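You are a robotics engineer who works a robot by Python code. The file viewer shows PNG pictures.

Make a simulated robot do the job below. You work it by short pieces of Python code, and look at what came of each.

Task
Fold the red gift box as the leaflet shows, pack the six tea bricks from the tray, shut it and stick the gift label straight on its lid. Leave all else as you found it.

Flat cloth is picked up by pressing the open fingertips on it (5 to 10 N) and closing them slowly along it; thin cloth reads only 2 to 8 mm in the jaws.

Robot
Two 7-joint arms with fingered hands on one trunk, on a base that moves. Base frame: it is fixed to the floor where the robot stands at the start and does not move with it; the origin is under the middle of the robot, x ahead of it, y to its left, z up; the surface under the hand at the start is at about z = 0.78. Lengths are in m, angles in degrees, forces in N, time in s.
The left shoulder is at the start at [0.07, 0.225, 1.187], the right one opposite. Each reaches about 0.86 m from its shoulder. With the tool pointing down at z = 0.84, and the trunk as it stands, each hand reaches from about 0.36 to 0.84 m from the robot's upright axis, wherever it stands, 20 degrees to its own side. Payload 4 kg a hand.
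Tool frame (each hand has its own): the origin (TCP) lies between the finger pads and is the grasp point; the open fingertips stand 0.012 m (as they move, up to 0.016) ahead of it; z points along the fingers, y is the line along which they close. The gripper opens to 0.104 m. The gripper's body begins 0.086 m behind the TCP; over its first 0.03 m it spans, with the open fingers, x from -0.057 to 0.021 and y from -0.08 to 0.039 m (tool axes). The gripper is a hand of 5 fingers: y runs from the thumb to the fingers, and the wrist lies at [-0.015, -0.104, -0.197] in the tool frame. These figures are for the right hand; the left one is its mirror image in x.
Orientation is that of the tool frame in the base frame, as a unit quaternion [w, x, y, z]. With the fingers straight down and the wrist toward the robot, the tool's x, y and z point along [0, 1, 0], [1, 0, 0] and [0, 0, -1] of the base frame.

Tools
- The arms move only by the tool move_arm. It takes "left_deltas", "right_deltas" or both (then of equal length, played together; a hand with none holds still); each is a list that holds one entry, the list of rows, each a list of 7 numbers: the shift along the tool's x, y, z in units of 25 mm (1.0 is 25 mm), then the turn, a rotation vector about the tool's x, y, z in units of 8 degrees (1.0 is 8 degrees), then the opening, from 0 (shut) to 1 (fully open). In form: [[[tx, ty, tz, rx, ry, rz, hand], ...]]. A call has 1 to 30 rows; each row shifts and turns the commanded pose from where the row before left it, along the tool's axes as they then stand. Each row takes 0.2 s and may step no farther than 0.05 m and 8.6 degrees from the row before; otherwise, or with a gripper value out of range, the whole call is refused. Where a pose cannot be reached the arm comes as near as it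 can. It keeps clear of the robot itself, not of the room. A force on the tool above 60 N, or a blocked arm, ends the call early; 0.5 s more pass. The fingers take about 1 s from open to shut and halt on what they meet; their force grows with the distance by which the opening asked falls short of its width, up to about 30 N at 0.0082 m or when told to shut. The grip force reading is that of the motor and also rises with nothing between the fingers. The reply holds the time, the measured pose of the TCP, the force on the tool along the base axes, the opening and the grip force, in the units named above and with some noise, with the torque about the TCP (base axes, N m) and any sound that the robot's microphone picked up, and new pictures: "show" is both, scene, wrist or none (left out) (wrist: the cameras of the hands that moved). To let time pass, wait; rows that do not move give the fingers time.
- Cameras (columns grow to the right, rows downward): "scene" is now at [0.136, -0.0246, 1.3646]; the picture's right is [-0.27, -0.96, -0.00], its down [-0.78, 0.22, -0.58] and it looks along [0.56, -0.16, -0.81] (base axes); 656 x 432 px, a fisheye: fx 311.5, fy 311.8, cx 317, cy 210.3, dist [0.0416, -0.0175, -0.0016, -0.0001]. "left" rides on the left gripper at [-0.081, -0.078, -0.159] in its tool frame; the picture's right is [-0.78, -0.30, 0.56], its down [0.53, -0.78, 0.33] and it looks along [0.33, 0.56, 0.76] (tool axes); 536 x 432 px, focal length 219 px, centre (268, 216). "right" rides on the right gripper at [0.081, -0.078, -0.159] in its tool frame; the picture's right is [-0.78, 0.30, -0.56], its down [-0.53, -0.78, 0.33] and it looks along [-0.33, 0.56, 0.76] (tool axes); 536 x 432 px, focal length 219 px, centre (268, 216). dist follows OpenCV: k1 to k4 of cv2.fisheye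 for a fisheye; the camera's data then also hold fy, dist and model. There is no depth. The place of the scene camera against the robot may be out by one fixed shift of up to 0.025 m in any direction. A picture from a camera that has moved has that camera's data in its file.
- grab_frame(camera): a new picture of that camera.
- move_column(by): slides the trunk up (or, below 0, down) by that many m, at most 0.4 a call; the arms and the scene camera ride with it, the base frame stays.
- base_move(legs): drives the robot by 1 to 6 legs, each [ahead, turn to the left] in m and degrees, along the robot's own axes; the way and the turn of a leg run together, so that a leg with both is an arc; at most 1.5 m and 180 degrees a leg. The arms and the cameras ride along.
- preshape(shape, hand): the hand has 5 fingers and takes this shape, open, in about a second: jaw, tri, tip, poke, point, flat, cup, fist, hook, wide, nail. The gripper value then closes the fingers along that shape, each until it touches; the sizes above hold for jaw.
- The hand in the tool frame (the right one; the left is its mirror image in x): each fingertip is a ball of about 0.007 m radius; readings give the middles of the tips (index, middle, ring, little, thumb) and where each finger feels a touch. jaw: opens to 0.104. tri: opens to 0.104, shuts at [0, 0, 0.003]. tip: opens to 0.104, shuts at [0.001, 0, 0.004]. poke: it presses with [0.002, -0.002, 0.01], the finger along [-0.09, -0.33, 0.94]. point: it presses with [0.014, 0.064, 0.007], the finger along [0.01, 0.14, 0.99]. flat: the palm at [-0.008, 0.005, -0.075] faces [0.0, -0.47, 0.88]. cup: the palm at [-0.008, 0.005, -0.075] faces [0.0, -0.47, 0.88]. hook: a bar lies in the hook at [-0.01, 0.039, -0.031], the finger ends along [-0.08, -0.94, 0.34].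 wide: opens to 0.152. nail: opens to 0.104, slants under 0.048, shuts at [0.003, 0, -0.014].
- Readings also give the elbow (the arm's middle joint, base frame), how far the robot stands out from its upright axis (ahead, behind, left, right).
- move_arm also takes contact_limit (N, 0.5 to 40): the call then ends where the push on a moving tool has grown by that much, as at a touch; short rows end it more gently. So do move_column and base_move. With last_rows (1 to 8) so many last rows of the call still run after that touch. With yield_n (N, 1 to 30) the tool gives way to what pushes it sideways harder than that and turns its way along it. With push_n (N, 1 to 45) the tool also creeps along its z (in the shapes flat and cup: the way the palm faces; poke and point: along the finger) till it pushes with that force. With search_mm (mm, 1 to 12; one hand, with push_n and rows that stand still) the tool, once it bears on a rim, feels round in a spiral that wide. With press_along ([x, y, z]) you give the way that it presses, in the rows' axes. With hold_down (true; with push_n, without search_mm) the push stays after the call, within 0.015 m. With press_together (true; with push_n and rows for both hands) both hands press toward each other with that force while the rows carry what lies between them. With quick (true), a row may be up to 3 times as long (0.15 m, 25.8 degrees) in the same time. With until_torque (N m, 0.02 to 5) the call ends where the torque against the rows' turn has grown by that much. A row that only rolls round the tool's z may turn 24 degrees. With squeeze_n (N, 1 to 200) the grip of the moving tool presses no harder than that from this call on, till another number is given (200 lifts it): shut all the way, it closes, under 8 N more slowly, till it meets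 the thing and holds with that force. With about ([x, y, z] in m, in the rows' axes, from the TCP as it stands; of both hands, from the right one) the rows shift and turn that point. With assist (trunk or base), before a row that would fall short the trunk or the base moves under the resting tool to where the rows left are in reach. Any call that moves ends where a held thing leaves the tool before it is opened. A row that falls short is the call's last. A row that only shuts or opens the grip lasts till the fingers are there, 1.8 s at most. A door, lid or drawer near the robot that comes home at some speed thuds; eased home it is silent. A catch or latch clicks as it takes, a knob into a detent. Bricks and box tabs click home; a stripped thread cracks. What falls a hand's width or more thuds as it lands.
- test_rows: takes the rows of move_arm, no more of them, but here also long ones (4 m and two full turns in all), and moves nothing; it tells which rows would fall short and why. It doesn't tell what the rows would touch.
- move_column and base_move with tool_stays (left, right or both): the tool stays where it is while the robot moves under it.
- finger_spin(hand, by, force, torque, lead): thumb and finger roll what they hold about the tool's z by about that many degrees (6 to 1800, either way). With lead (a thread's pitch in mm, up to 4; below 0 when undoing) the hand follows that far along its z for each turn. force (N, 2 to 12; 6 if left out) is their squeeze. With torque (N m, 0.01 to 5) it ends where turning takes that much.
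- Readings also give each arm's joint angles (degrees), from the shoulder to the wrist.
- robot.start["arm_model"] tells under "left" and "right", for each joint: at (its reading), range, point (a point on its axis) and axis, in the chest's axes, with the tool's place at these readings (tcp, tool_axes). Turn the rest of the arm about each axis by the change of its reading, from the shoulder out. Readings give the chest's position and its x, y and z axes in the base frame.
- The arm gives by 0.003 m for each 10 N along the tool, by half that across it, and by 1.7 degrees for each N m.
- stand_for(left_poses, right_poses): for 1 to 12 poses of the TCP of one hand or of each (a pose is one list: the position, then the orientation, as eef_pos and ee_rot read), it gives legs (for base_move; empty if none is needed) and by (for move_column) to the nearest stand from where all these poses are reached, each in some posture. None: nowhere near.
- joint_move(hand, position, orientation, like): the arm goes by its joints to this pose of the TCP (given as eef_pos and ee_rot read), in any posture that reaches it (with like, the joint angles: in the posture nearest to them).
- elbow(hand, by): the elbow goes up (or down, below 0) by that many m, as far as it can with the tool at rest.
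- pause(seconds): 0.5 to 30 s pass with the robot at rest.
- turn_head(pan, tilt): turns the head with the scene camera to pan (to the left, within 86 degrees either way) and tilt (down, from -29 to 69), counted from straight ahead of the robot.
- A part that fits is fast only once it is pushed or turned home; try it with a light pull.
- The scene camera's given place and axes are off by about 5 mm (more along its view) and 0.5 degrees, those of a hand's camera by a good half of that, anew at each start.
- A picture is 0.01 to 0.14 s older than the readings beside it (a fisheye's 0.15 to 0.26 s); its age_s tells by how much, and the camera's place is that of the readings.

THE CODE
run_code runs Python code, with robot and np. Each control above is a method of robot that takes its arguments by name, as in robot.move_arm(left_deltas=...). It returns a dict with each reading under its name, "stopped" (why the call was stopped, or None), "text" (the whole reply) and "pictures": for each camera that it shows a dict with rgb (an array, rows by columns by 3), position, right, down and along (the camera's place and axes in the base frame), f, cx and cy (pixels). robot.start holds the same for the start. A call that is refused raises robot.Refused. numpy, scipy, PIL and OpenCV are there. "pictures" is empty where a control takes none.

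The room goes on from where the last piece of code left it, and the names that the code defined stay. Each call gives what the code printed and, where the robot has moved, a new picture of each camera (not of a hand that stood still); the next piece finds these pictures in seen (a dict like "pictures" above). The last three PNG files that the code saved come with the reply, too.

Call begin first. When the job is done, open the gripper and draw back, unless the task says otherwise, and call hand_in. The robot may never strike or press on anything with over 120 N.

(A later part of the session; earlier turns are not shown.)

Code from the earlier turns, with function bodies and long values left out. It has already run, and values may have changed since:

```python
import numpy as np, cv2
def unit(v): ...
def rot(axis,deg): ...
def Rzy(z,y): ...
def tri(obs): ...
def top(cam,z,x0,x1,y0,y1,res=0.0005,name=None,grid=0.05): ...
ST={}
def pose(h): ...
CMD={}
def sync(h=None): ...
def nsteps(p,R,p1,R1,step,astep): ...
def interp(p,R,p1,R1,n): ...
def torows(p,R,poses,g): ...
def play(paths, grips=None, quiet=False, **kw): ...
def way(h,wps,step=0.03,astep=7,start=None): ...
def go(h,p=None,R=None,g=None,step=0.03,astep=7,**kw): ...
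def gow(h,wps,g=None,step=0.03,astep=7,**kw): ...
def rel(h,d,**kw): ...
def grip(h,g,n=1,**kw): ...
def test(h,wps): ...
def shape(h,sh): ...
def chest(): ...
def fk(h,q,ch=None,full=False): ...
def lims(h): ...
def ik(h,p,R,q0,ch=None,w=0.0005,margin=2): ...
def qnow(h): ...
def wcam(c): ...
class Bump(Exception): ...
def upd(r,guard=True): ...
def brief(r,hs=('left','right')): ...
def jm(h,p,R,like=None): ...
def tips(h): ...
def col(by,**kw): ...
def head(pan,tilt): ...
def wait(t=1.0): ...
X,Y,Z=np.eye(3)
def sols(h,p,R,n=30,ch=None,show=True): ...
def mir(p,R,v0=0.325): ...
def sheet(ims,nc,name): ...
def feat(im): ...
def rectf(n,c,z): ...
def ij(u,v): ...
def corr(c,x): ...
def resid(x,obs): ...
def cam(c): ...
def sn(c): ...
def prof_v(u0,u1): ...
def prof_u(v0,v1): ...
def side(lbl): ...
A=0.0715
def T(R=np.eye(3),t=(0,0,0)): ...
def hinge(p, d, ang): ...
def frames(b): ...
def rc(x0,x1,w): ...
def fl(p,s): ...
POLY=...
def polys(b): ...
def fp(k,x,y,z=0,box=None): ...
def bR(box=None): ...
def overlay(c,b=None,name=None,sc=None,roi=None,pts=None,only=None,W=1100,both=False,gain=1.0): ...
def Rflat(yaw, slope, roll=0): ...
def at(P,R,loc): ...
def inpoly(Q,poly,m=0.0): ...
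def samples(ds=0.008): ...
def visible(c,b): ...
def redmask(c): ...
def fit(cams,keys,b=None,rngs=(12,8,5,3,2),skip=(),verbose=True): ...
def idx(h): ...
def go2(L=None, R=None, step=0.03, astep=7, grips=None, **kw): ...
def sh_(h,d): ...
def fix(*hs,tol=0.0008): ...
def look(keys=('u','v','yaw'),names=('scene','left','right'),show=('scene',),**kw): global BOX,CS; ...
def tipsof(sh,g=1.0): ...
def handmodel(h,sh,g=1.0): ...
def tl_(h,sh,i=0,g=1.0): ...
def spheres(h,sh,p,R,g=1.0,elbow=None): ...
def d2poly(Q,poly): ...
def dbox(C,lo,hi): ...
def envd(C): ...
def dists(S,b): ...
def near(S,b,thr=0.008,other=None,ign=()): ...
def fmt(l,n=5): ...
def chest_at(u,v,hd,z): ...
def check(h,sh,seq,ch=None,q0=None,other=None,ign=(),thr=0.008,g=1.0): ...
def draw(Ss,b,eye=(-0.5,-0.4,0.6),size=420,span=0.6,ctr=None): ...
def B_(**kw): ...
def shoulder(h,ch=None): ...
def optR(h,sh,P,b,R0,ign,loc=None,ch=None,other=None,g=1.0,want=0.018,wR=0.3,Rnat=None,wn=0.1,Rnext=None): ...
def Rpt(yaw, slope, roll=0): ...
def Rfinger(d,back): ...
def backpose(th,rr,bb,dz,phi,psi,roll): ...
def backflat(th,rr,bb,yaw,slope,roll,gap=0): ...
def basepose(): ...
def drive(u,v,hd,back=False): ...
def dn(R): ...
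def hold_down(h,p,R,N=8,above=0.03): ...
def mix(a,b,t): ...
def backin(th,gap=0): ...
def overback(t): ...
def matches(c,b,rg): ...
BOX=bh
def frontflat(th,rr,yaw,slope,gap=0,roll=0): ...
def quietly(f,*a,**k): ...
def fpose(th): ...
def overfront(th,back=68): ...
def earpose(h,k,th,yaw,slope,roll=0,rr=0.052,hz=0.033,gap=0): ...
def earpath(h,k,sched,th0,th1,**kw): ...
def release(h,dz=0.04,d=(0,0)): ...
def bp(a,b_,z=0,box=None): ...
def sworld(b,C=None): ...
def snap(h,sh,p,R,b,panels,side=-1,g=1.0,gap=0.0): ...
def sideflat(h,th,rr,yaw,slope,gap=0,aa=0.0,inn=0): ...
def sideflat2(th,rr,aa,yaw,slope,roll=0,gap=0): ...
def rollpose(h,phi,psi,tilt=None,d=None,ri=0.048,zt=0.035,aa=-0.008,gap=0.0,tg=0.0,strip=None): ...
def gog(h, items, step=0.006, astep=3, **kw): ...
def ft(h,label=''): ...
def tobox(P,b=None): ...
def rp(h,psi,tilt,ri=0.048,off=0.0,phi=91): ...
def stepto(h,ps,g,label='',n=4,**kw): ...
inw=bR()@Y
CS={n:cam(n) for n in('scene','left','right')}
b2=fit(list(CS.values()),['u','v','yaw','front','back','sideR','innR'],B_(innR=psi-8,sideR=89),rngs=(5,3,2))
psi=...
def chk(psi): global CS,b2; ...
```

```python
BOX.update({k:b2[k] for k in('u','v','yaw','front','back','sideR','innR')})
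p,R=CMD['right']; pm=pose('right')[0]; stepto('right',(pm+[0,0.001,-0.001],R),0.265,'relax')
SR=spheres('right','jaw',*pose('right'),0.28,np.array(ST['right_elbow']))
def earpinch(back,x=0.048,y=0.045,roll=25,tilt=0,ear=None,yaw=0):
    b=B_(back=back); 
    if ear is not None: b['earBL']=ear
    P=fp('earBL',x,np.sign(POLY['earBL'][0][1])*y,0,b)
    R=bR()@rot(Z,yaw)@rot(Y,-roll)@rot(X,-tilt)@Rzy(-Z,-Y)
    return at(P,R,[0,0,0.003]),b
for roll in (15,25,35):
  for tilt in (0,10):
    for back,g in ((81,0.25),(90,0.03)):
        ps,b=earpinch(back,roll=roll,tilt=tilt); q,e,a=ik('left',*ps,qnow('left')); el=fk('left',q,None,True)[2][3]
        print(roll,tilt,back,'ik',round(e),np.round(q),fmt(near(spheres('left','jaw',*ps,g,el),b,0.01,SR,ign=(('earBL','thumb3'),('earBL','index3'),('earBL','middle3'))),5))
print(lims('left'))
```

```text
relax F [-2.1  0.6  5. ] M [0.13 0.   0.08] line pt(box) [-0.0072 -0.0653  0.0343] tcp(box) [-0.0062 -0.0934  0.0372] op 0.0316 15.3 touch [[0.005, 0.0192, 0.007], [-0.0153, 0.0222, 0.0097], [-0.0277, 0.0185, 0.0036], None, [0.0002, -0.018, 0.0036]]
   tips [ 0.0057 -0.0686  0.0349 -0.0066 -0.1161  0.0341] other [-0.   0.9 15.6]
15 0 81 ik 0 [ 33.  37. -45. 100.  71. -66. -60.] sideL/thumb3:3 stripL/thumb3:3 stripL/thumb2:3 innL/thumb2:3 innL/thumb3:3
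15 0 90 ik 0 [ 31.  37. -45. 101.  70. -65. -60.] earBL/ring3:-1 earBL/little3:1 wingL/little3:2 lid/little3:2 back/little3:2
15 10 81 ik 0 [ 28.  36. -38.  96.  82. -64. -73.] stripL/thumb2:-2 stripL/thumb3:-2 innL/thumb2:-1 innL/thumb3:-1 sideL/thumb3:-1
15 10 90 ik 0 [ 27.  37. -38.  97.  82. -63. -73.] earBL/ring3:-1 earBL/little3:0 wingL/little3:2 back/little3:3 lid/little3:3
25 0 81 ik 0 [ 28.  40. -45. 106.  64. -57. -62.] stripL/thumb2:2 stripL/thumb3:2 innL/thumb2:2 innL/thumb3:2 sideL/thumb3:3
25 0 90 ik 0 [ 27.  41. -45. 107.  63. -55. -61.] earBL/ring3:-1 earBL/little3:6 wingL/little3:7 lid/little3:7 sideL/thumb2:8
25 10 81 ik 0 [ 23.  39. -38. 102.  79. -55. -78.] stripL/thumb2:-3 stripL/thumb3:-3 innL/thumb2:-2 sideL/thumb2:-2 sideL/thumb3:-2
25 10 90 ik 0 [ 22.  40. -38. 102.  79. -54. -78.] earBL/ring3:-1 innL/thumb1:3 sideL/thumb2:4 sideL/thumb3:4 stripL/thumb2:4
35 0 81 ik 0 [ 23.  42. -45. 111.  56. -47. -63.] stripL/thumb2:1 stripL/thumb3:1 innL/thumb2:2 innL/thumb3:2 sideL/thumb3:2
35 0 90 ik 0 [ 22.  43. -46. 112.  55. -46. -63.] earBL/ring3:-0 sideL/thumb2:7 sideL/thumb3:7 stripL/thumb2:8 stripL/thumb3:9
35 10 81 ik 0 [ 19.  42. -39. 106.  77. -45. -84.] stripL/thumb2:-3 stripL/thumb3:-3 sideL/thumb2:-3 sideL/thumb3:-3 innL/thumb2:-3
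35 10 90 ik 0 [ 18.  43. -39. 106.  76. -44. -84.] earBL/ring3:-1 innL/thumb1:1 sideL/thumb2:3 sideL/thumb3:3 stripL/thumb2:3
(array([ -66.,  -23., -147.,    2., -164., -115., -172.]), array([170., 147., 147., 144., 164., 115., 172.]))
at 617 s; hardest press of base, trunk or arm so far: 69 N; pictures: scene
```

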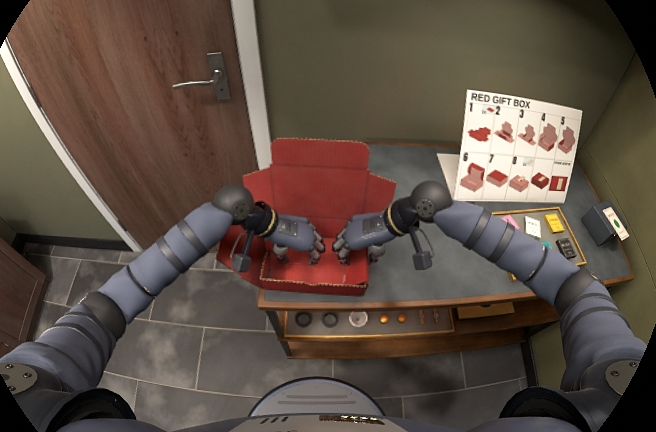

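```python
release('left',0.075)
ps,b=earpinch(81,roll=28,tilt=-3)
up=(ps[0]-ps[1][:,2]*0.05,ps[1])
path=way('left',[(CMD['left'][0]+[0,0,0.015],None),up],0.015,5)
for i in range(0,len(path),2): print(fmt(near(spheres('left','jaw',*path[i],0.3),BOX,0.01,SR),4))
play({'left':path},{'left':0.22}); fix('left')
look(keys=('u','v','yaw','back','earBL','sideL','wingL'),show=('left','right'),rngs=(5,3,2))
```

```text
t=619.4 | L p=[0.5013 0.5434 0.8592] F=[-0.1  0.6  0.6] op=0.0414 err=[  0.4   0.2 -10.5] 0.3deg
   > right_touch: [[0.0052, 0.0195, 0.0069], [-0.0131, 0.0215, 0.01], [-0.0292, 0.018, 0.0048], -, [-0.0003, -0.0181, 0.0028]]




t=621.3 | L p=[0.5124 0.6113 0.8806] F=[-0.1  0.1  0.2] op=0.0223 err=[-0.2  0.7  0.9] 0.3deg
   > right_touch: [[0.0065, 0.019, 0.0065], [-0.0134, 0.0213, 0.0103], [-0.0283, 0.0164, 0.0041], -, [-0.0004, -0.0179, 0.0028]]
t=621.8 | L p=[0.5141 0.6103 0.88  ] F=[0.7 0.3 0.9] op=0.0223 err=[ 1.5 -0.3  0.3] 0.2deg
   > right_touch: [[0.0063, 0.0184, 0.006], [-0.0125, 0.0205, 0.0104], [-0.0285, 0.0159, 0.0028], -, [0.0004, -0.018, 0.002]]
fit {'u': 0.5017, 'v': 0.5061, 'yaw': -4.6, 'back': 80.9, 'earBL': 86.9, 'sideL': 55.7, 'wingL': 7.7} n 945 med px 0.69
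roi (10, 38, 428, 404) sc 2.632
roi (159, 9, 536, 432) sc 2.600
at 622 s; hardest press of base, trunk or arm so far: 69 N; pictures: scene, left, a.png, b.png
```

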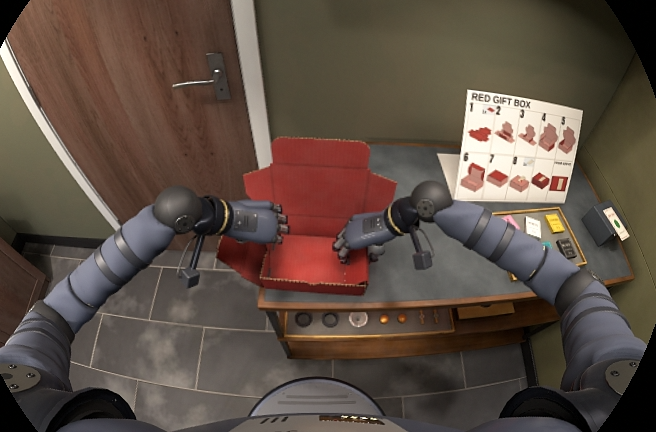

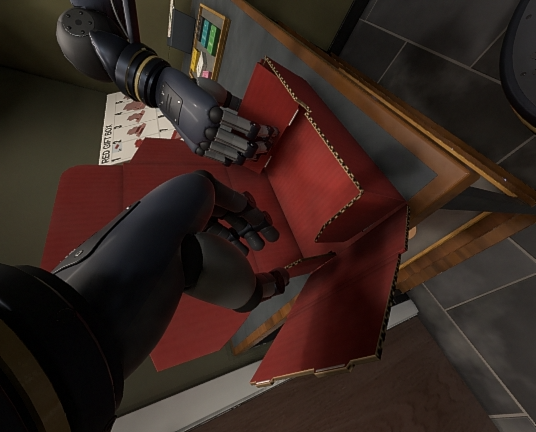

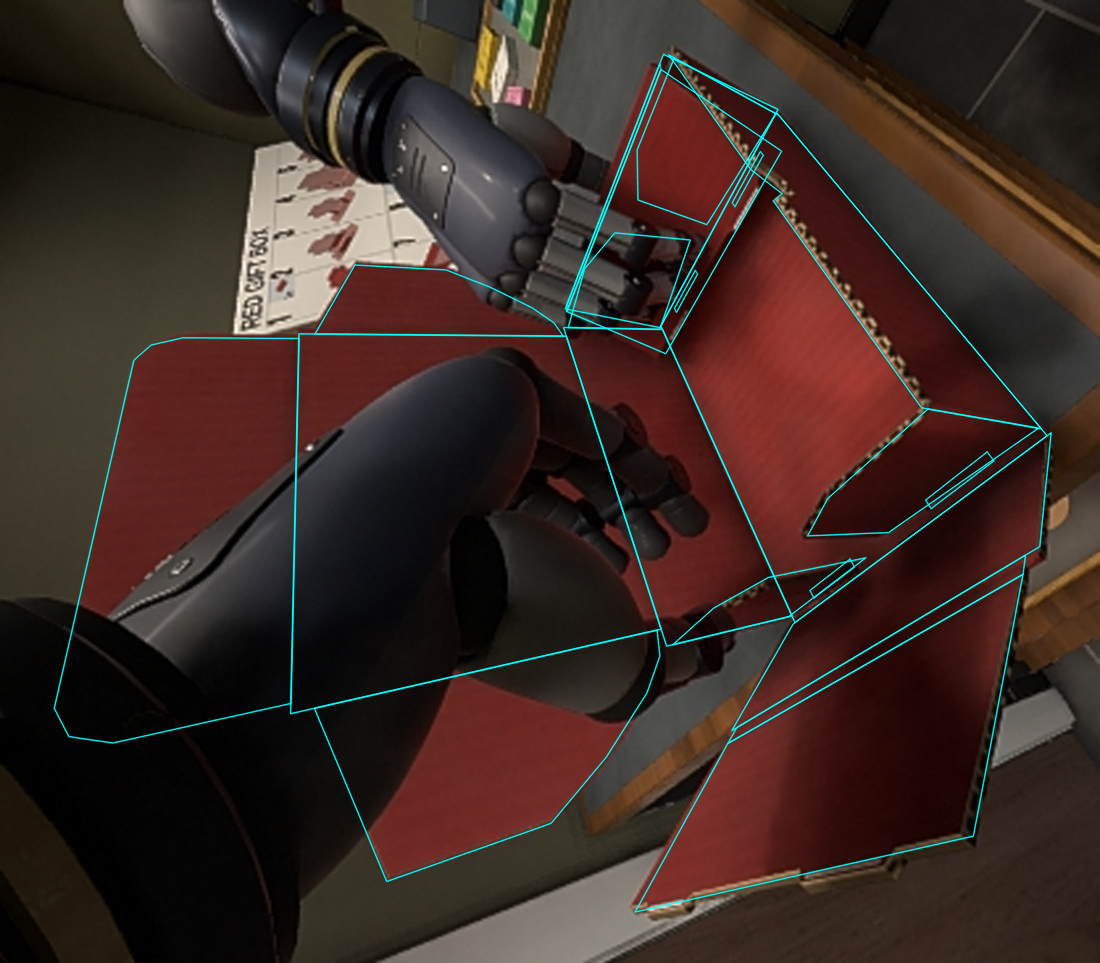

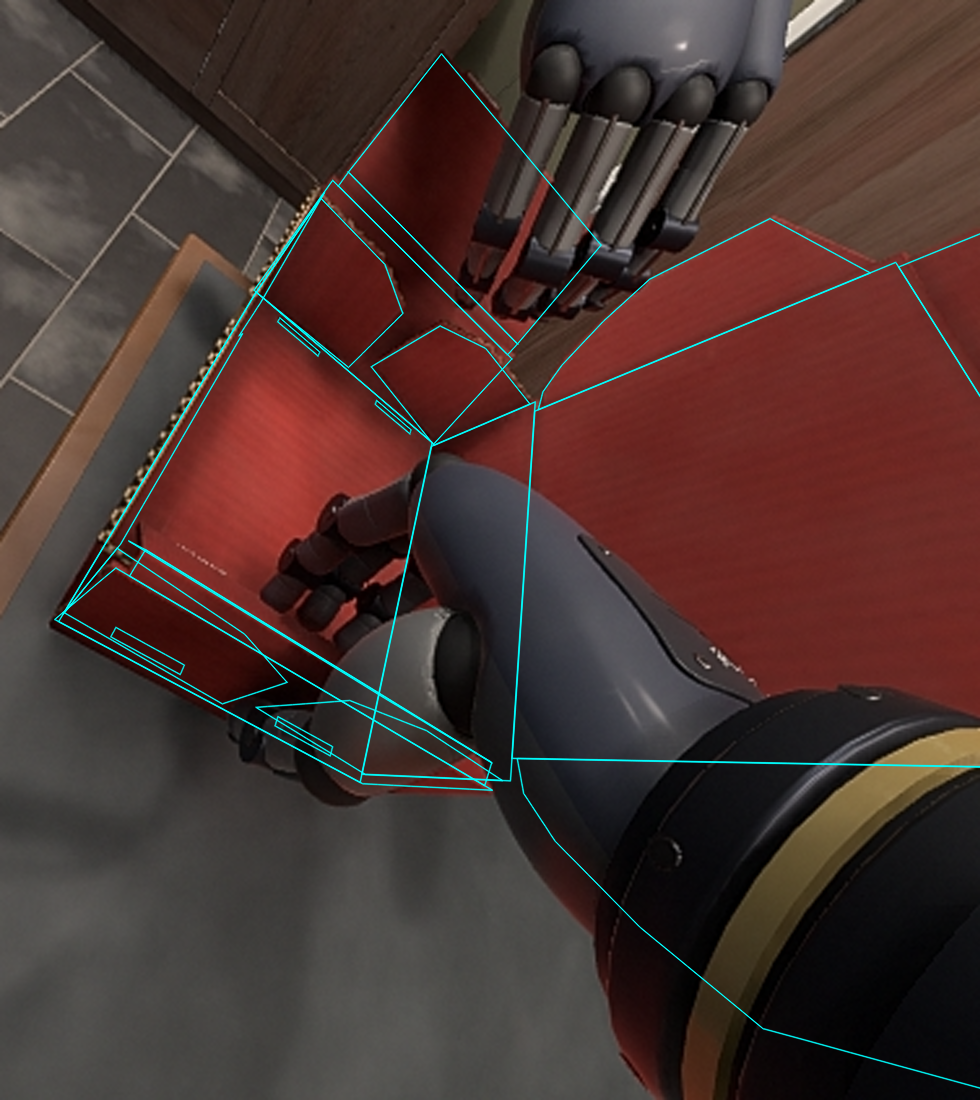

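```python
ps,b=earpinch(81,x=0.046,y=0.044,roll=28,tilt=-3)
go('left',*ps,step=0.008); fix('left'); print(tobox(tips('left')))
grip('left',0.0,n=2,squeeze_n=20); ft('left')
inw=bR()@Y
items=[]
for psi,t in ((148,0),(138,0),(128,2),(118,5)):
    (p,R),g=rp('right',psi,t,off=0.002,ri=0.05); items.append(((p,R),g))
gog('right',items+[items[-1]]*2,step=0.004); ft('right'); ft('left')
look(keys=('u','v','yaw','back','earBL','innR','sideR'),show=('left','right'),rngs=(8,5,3,2),b=B_(innR=120))
```

```text
t=623.6 | L p=[0.5412 0.6096 0.8334] F=[0.3 0.4 0.9] op=0.0223 err=[-0.6 -0.4 -0.9] 0.3deg
   > right_touch: [[0.0053, 0.0178, 0.0073], [-0.0141, 0.0203, 0.0106], [-0.0283, 0.0165, 0.0028], -, [-0.0005, -0.0173, 0.0024]]
t=624.0 | L p=[0.5425 0.6093 0.8362] F=[-1.  -0.1 -0.6] op=0.0223 err=[ 0.7 -0.7  1.9] 0.2deg
   > right_touch: [[0.0063, 0.0184, 0.0068], [-0.0132, 0.021, 0.0103], [-0.0285, 0.0162, 0.0032], -, [0.0002, -0.0188, 0.0034]]
[[0.0296 0.0876 0.0476]
 [0.0449 0.0877 0.0556]
 [0.0571 0.0873 0.0668]
 [0.065  0.0846 0.0849]
 [0.0332 0.1243 0.0538]]
t=625.5 | L p=[0.5418 0.6082 0.8342] F=[-0.8 -2.7  0.1] op=0.0001 err=[-0.1 -1.8 -0.1] 0.3deg
   > left_touch: [[-0.0026, 0.002, 0.0045], [0.0104, 0.0018, 0.0039], [0.0276, 0.0025, 0.0013], -, [-0.0001, -0.0013, 0.0016]]
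   > right_touch: [[0.006, 0.0191, 0.0068], [-0.014, 0.0202, 0.0102], [-0.0283, 0.0165, 0.0036], -, [-0.0001, -0.0181, 0.0027]]
 F [-0.8 -2.7  0.1] M [ 0.01 -0.02 -0.16] line pt(box) [0.0883 0.094  0.0568] tcp(box) [0.0317 0.105  0.0532] op 0.0001 20.4 touch [[-0.0026, 0.002, 0.0045], [0.0104, 0.0018, 0.0039], [0.0276, 0.0025, 0.0013], None, [-0.0001, -0.0013, 0.0016]]
t=628.4 | R p=[0.4905 0.4209 0.8372] F=[ 0.3 -1.2  0.7] op=0.0528 err=[ 3.7 -0.2  0.5] 0.4deg
   > left_touch: [[-0.0074, 0.0018, 0.0049], [0.0097, 0.0009, 0.004], [0.027, 0.0013, 0.0001], -, [-0.0011, -0.002, 0.0039]]
   > right_touch: [-, [-0.0137, 0.0328, 0.0121], -, -, -]
 F [ 0.3 -1.2  0.7] M [ 0.05 -0.02 -0.02] line pt(box) [ 0.013  -0.0644  0.0811] tcp(box) [-0.0043 -0.0858  0.0562] op 0.0528 0.0 touch [None, [-0.0137, 0.0328, 0.0121], None, None, None]
 F [-0.9 -1.2  0.1] M [-0.05 -0.02 -0.04] line pt(box) [0.0548 0.0899 0.0389] tcp(box) [0.0316 0.1067 0.0535] op 0.0001 20.0 touch [[-0.0074, 0.0018, 0.0049], [0.0097, 0.0009, 0.004], [0.027, 0.0013, 0.0001], None, [-0.0011, -0.002, 0.0039]]
fit {'u': 0.5031, 'v': 0.51, 'yaw': -4.4, 'back': 81.6, 'earBL': 90.7, 'innR': 126.8, 'sideR': 79.5} n 919 med px 0.63
roi (0, 0, 431, 432) sc 2.546
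roi (151, 35, 536, 432) sc 2.771
at 628 s; hardest press of base, trunk or arm so far: 69 N; pictures: scene, right, left, a.png, b.png
```

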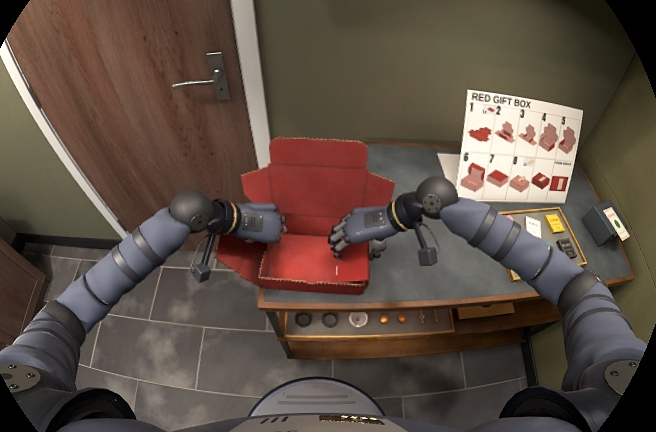

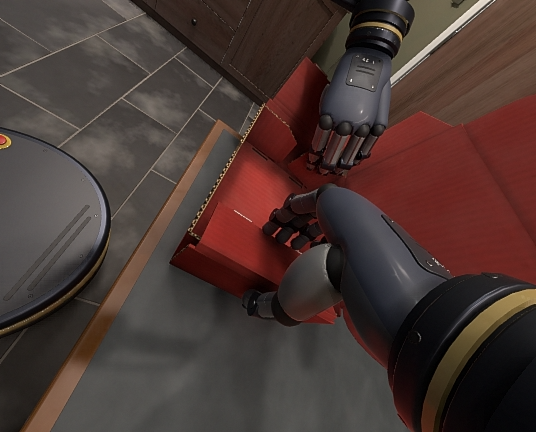

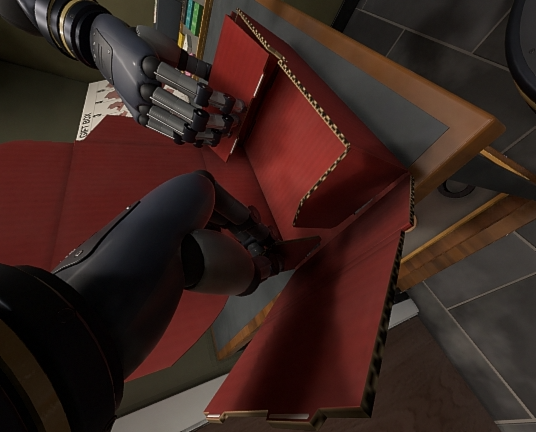

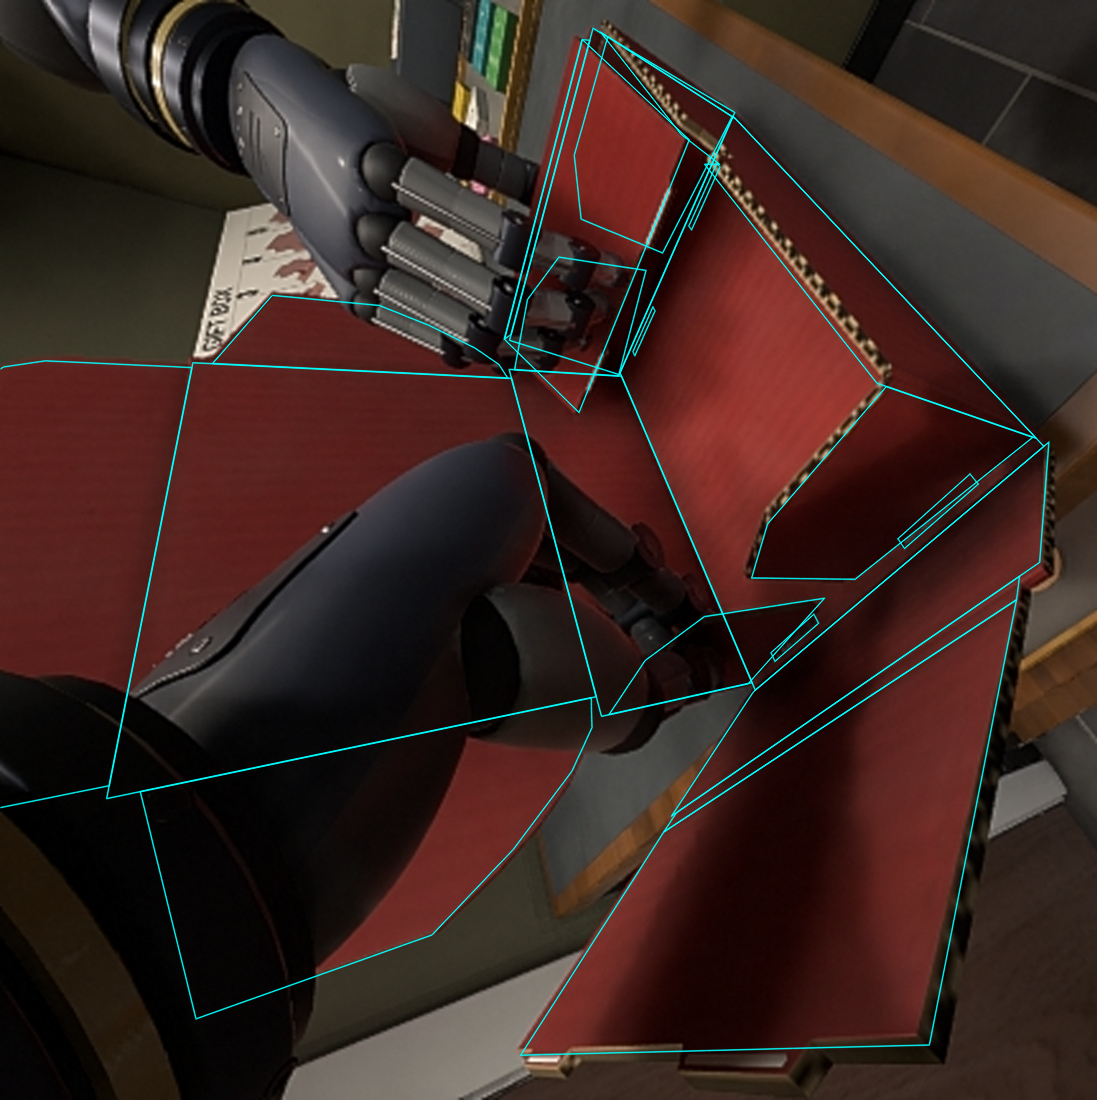

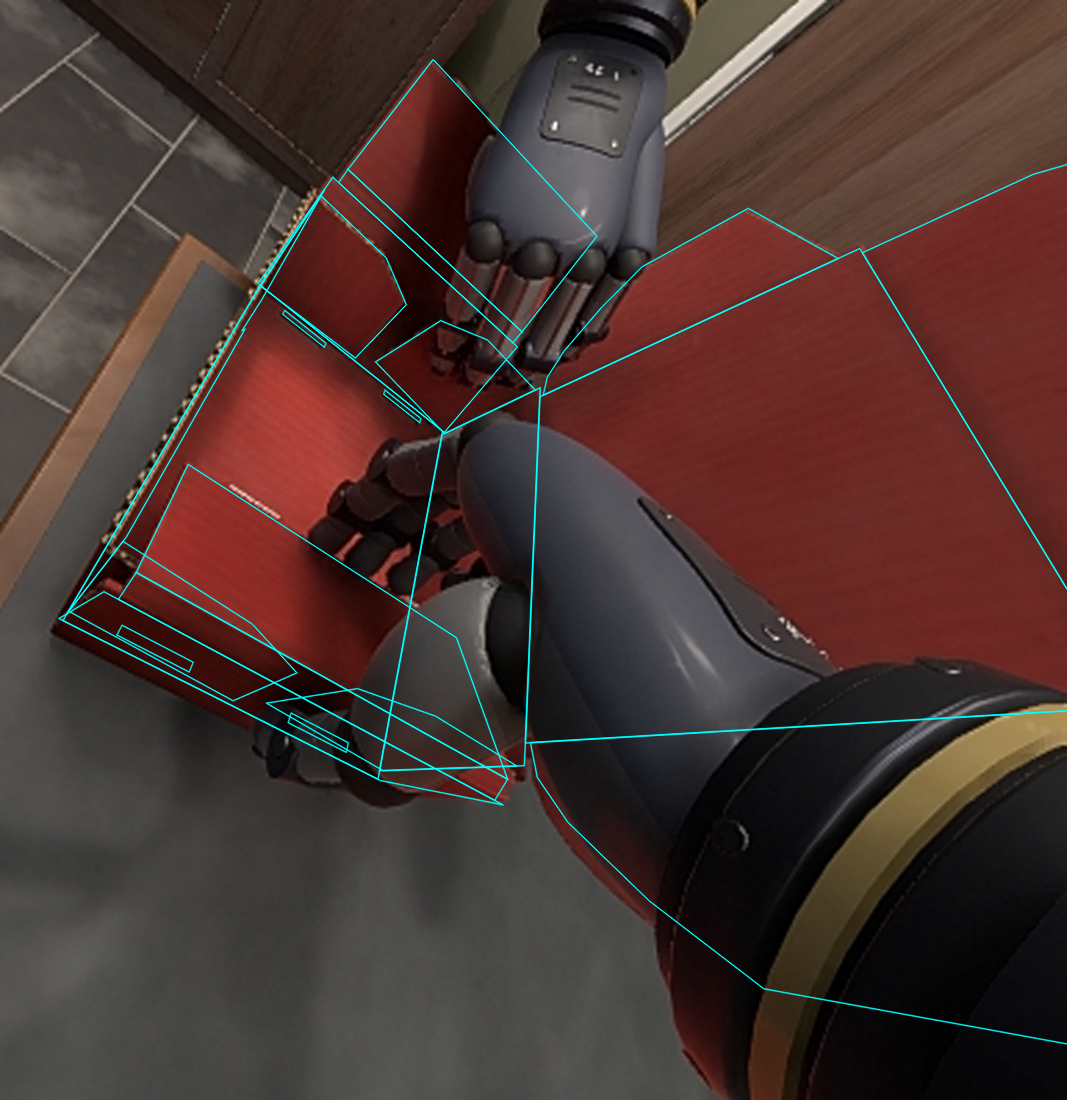

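```python
def about(ps,P,axis,deg):
    M=rot(axis,deg); return (P+M@(ps[0]-P),M@ps[1])
L0=CMD['left']; hp=bp(A,0,0.0015); ax=-(bR()@Y)
for d in (4,8,11,13,15):
    stepto('left',about(L0,hp,ax,d),0.0,'turn %d'%d,n=3)
    if ST['left_force'][2]>9: break
look(keys=('u','v','yaw','back','earBL','innR','sideR','lid'),show=('left','right'),rngs=(8,5,3,2),b=B_(back=89))
```

```text
turn 4 F [ 0.7  0.4 -1.4] M [-0.01  0.02  0.  ] line pt(box) [0.0389 0.1064 0.0576] tcp(box) [0.0288 0.1029 0.0515] op 0.0001 19.9 touch [[-0.0075, 0.0009, 0.0044], [0.01, 0.0018, 0.0038], [0.0274, 0.0014, 0.0003], None, [-0.0001, -0.0014, 0.0034]]
   tips [0.0386 0.0976 0.0541 0.029  0.1097 0.0486] other [-0.7 -0.2 -0.2]
turn 8 F [-0.6 -0.4 -0.2] M [0.   0.03 0.  ] line pt(box) [0.0363 0.1032 0.0139] tcp(box) [0.0252 0.1031 0.0472] op 0.0001 20.2 touch [[-0.0067, 0.001, 0.0049], [0.01, 0.0007, 0.0044], [0.0271, 0.0008, 0.0], None, [-0.0004, -0.0018, 0.0023]]
   tips [0.0347 0.0979 0.0505 0.0256 0.1099 0.0443] other [-0.1  0.2  0.5]
turn 11 F [ 0.1 -0.6 -0.6] M [-0.01  0.03  0.03] line pt(box) [0.0214 0.1082 0.0427] tcp(box) [0.0227 0.1043 0.0468] op 0.0001 19.9 touch [[-0.0071, 0.0004, 0.0053], [0.0098, 0.0014, 0.0038], [0.0274, 0.0016, 0.0005], None, [0.0002, -0.0018, 0.0036]]
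   tips [0.0321 0.099  0.0505 0.0233 0.1111 0.0439] other [ 0.7 -0.   0. ]
turn 13 F [0.4 1.5 2.8] M [-0.06  0.04  0.03] line pt(box) [0.0181 0.0847 0.0565] tcp(box) [0.0223 0.1032 0.0462] op 0.0001 20.4 touch [[-0.0064, 0.0009, 0.0046], [0.0101, 0.0007, 0.0036], [0.0268, 0.0002, -0.0003], None, [0.0003, -0.0022, 0.0036]]
   tips [0.0327 0.0976 0.0512 0.0246 0.1094 0.0443] other [ 0.  -0.5 -0.1]
turn 15 F [1.7 1.8 6.4] M [-0.05  0.06  0.02] line pt(box) [0.0151 0.0956 0.0498] tcp(box) [0.022  0.1032 0.0458] op 0.0001 19.9 touch [[-0.0071, 0.0004, 0.0048], [0.0094, 0.0006, 0.0036], [0.0269, 0.0013, 0.0002], None, [0.0005, -0.0021, 0.0031]]
   tips [0.0322 0.0976 0.0512 0.0244 0.1094 0.044 ] other [-0.3 -0.8 -0.1]
fit {'u': 0.5023, 'v': 0.5105, 'yaw': -4.4, 'back': 91.6, 'earBL': 91.3, 'innR': 128.4, 'sideR': 77.6, 'lid': 0.5} n 866 med px 0.68
roi (0, 0, 400, 432) sc 2.546
roi (151, 22, 536, 414) sc 2.806
at 633 s; hardest press of base, trunk or arm so far: 69 N; pictures: scene, left, a.png, b.png
```

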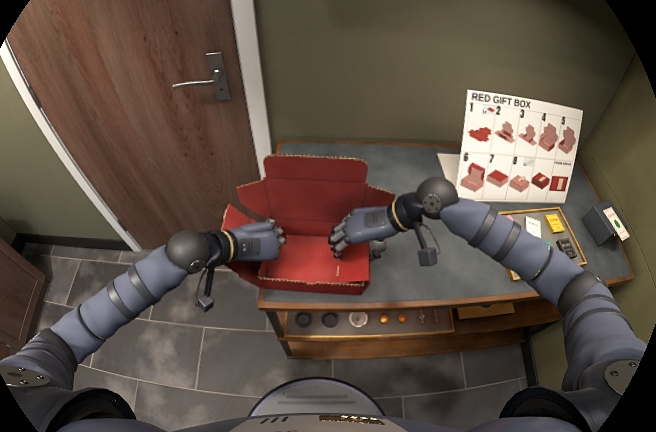

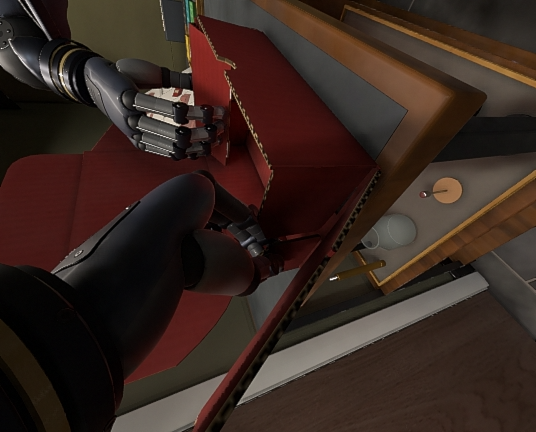

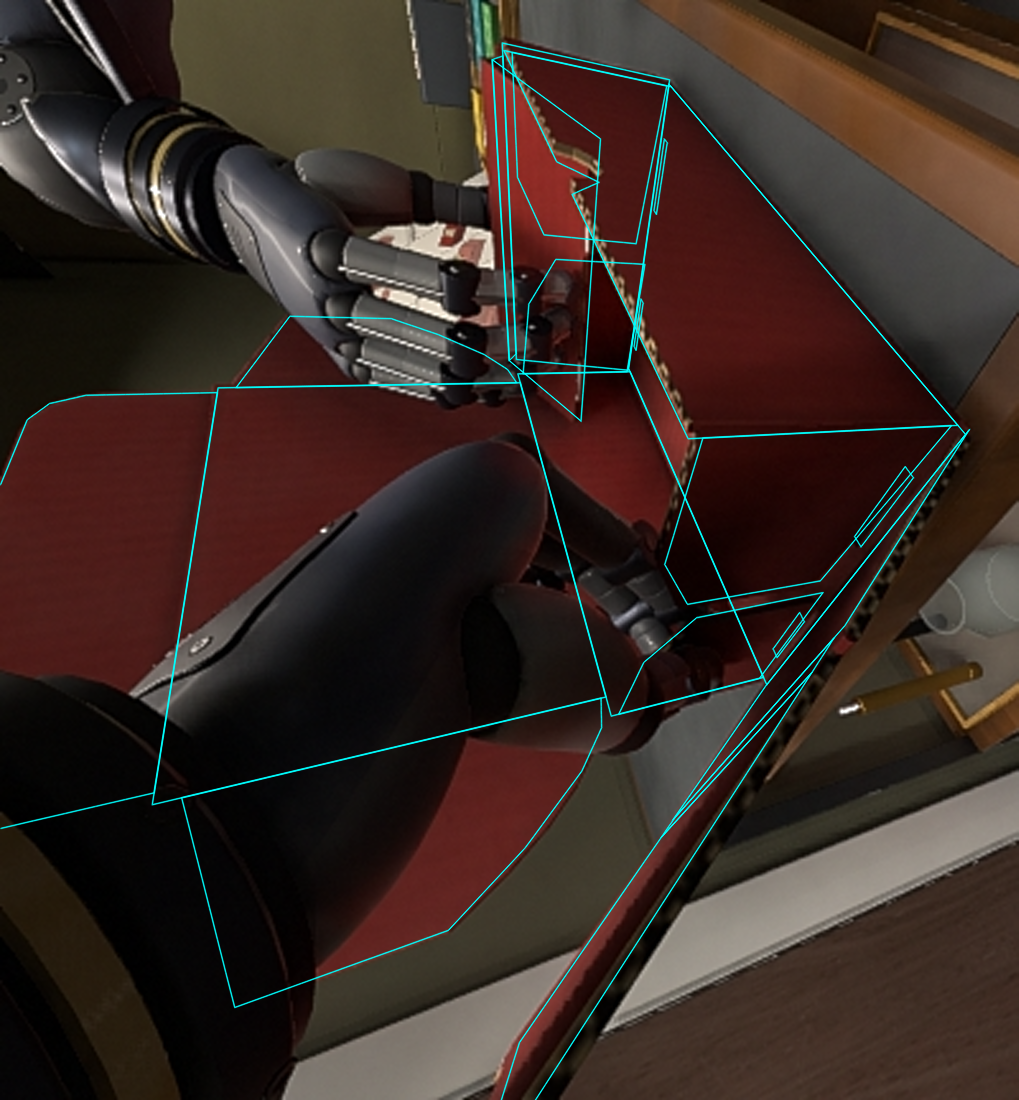

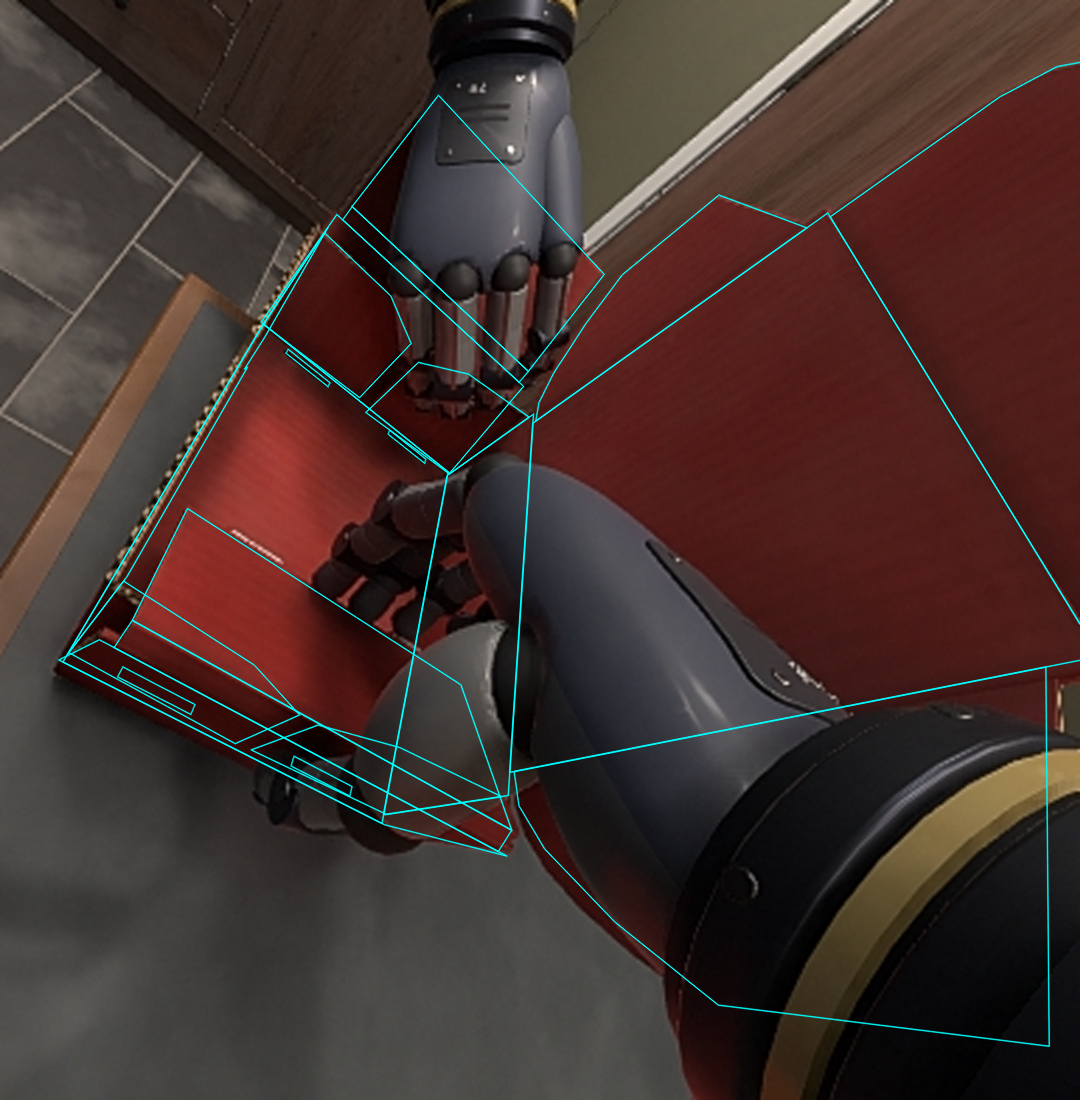

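```python
stepto('left',about(L0,hp,ax,14),0.0,'turn 14',n=2)
inw=bR()@Y
for psi,t,d in ((116,6,0.001),(116,6,0.003),(126,3,0.003),(135,0,0.002),(143,0,0.002),(151,0,0.002),(158,0,0.001)):
    (p,R),g=rp('right',psi,t,off=0.0,ri=0.048); stepto('right',(p+inw*d,R),g,'psi %d g %.4f'%(psi,g*0.104),n=3)
    if ST['right_force'][2]>12: break
def chk(psi):
    global CS,b2
    CS={n:cam(n) for n in('scene','left','right')}
    b2=fit(list(CS.values()),['u','v','yaw','front','back','sideR','innR'],B_(innR=psi,sideR=89),rngs=(5,3,2))
    overlay(CS['right'],b2,roi=(150,160,370,380),both=True,W=700,gain=1.6,name='a.png',only=('side','strip','inn','front','base','back','earBR'))
    overlay(CS['left'],b2,roi=(150,10,320,180),both=True,W=700,gain=1.8,name='b.png',only=('side','strip','inn','front','base'))
chk(155)
```

```text
turn 14 F [0.6 1.  4.7] M [-0.09  0.04  0.02] line pt(box) [0.0175 0.0832 0.0507] tcp(box) [0.0228 0.1028 0.0459] op 0.0001 20.1 touch [[-0.0071, 0.0007, 0.0053], [0.011, 0.001, 0.0041], [0.0273, 0.001, -0.0003], None, [0.0001, -0.0033, 0.0029]]
   tips [0.0332 0.0973 0.0512 0.0252 0.1089 0.044 ] other [ 0.2 -0.7  0.6]
psi 116 g 0.0500 F [ 0.  -0.5  0.1] M [ 0.03  0.02 -0.03] line pt(box) [ 0.0425 -0.07    0.1104] tcp(box) [-0.0065 -0.0868  0.0585] op 0.0436 2.2 touch [None, None, None, None, [0.0005, -0.0233, 0.0029]]
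   tips [ 0.0045 -0.0582  0.0587 -0.0072 -0.1162  0.0523] other [0.7 0.8 4.3]
t=635.8 STOP: stopped in row 3 (right hand): the held thing left the tool; the commanded pose is now the measured one | R p=[0.4898 0.4265 0.84  ] F=[ 0.7 -0.6  0.3] op=0.0496 err=[ 1.9 -2.3  1. ] 0.6deg
   > left_touch: [[-0.006, 0.002, 0.0041], [0.0097, 0.0, 0.0045], [0.0268, -0.001, -0.0003], -, [-0.0002, -0.0008, 0.0034]]
psi 116 g 0.0500 F [ 0.7 -0.6  0.3] M [ 0.01 -0.01 -0.01] line pt(box) [ 0.002  -0.0733  0.0621] tcp(box) [-0.0059 -0.0847  0.059 ] op 0.0496 0.0 touch [None, None, None, None, [0.0005, -0.0233, 0.0029]]
   tips [ 0.0058 -0.0521  0.0577 -0.0059 -0.1175  0.0536] other [0.5 1.3 2.1]
>> stopped in row 3 (right hand): the held thing left the tool; the commanded pose is now the measured one
psi 126 g 0.0469 F [-0.8 -1.2  0.8] M [-0.01  0.02  0.  ] line pt(box) [-0.0117 -0.0882  0.0406] tcp(box) [-0.0073 -0.0837  0.0518] op 0.0435 1.3 touch [[0.0057, 0.0231, 0.0089], None, None, None, [0.0007, -0.0229, 0.0028]]
   tips [ 0.0046 -0.054   0.0505 -0.0071 -0.1132  0.0473] other [-0.2  1.3  0.9]
psi 135 g 0.0431 F [-0.6  1.3  6.1] M [ 0.17 -0.07  0.03] line pt(box) [ 0.0024 -0.0545  0.0446] tcp(box) [-0.0072 -0.0827  0.0491] op 0.0432 0.0 touch [[0.0056, 0.0248, 0.009], [-0.0105, 0.0282, 0.0121], None, None, [0.0001, -0.0221, 0.0019]]
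   tips [ 0.0037 -0.0537  0.0466 -0.0068 -0.1124  0.0461] other [1.7 1.  0.7]
psi 143 g 0.0389 F [-2.   2.4 13.3] M [ 0.34 -0.08  0.05] line pt(box) [-0.0026 -0.059   0.0446] tcp(box) [-0.0069 -0.0842  0.0481] op 0.0418 5.2 touch [[0.0077, 0.0265, 0.0105], [-0.0089, 0.0275, 0.012], [-0.031, 0.0235, 0.0083], None, [0.0006, -0.0235, 0.0021]]
   tips [ 0.004  -0.0552  0.0458 -0.0064 -0.113   0.0446] other [2.3 0.8 1. ]
fit {'u': 0.5009, 'v': 0.5158, 'yaw': -5.1, 'front': 87.0, 'back': 88.3, 'sideR': 83.4, 'innR': 157.8} n 743 med px 0.73
roi (150, 160, 370, 380) sc 3.182
roi (150, 10, 320, 180) sc 4.118
at 640 s; hardest press of base, trunk or arm so far: 69 N; pictures: scene, right, a.png, b.png
```

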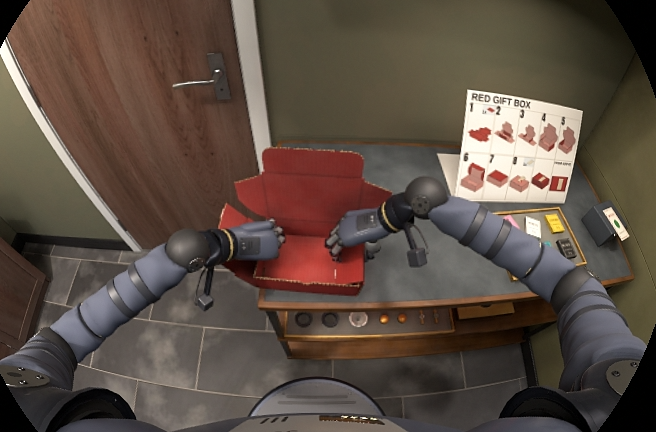

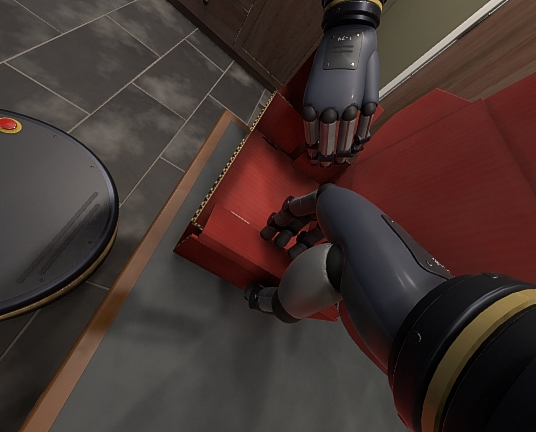

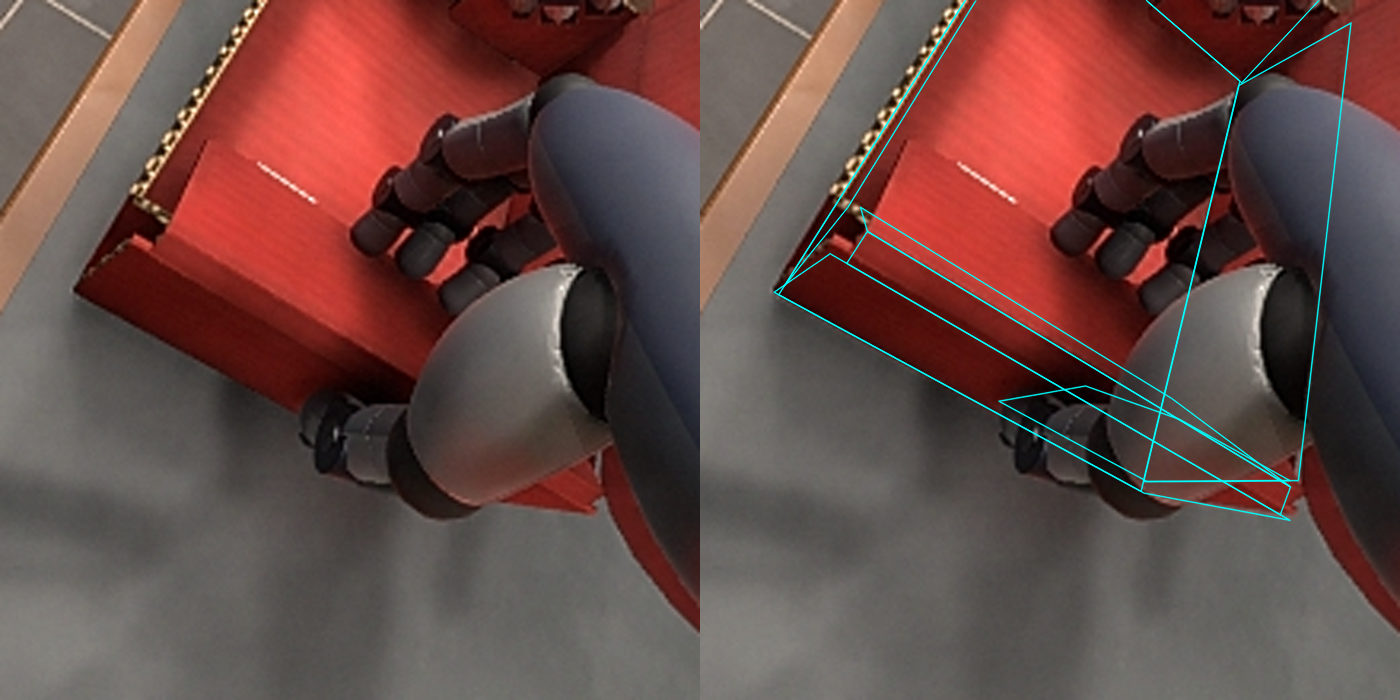

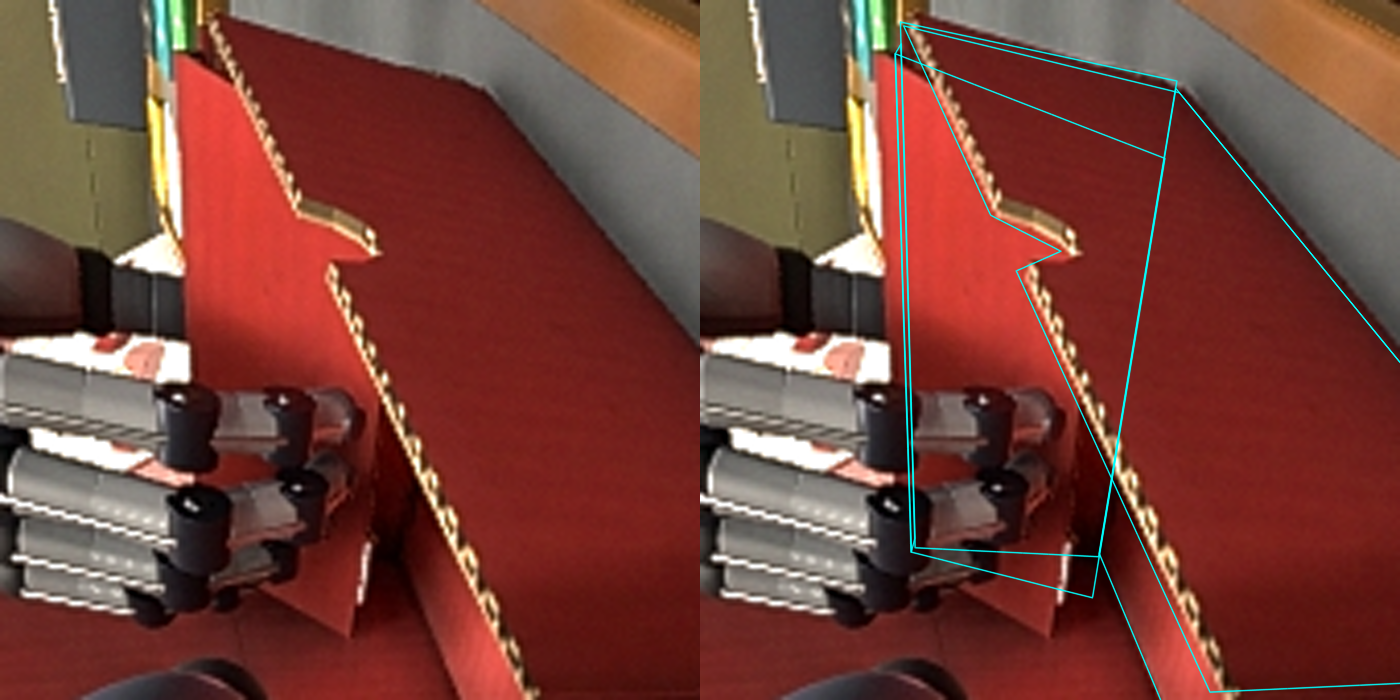

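```python
BOX.update({k:b2[k] for k in('u','v','yaw','front','back','sideR')})
b2=fit(list(CS.values()),['u','v','yaw','front','back','sideR','innR','stripR','earBL'],B_(innR=133,stripR=45),rngs=(5,3,2))
ims=[]
for st in (30,50,67):
    bb=dict(b2); bb['stripR']=st
    ims.append(overlay(CS['right'],bb,roi=(180,195,230,245),W=450,gain=1.7,only=('sideR','stripR','innR','earFR')))
for st in (30,50,67):
    bb=dict(b2); bb['stripR']=st
    ims.append(overlay(CS['left'],bb,roi=(175,5,225,55),W=450,gain=2,only=('sideR','stripR','innR')))
sheet(ims,3,'a.png')
sheet([cv2.resize(np.clip(CS[n]['rgb'][y:y+50,x:x+50]*1.8,0,255).astype(np.uint8),(600,600),interpolation=cv2.INTER_CUBIC) for n,x,y in (('right',180,195),('left',175,5),('right',295,280))],3,'b.png')
print(tobox(CS['right']['position']),tobox(CS['left']['position']))
```

```text
fit {'u': 0.5011, 'v': 0.5192, 'yaw': -5.2, 'front': 87.0, 'back': 88.0, 'sideR': 83.3, 'innR': 137.0, 'stripR': 33.1, 'earBL': 97.3} n 815 med px 0.60
roi (180, 195, 230, 245) sc 9.000
roi (180, 195, 230, 245) sc 9.000
roi (180, 195, 230, 245) sc 9.000
roi (175, 5, 225, 55) sc 9.000
roi (175, 5, 225, 55) sc 9.000
roi (175, 5, 225, 55) sc 9.000
[[-0.0902 -0.1727  0.2126]] [[-0.1416  0.1672  0.1073]]
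at 640 s; hardest press of base, trunk or arm so far: 69 N; pictures: a.png, b.png
```

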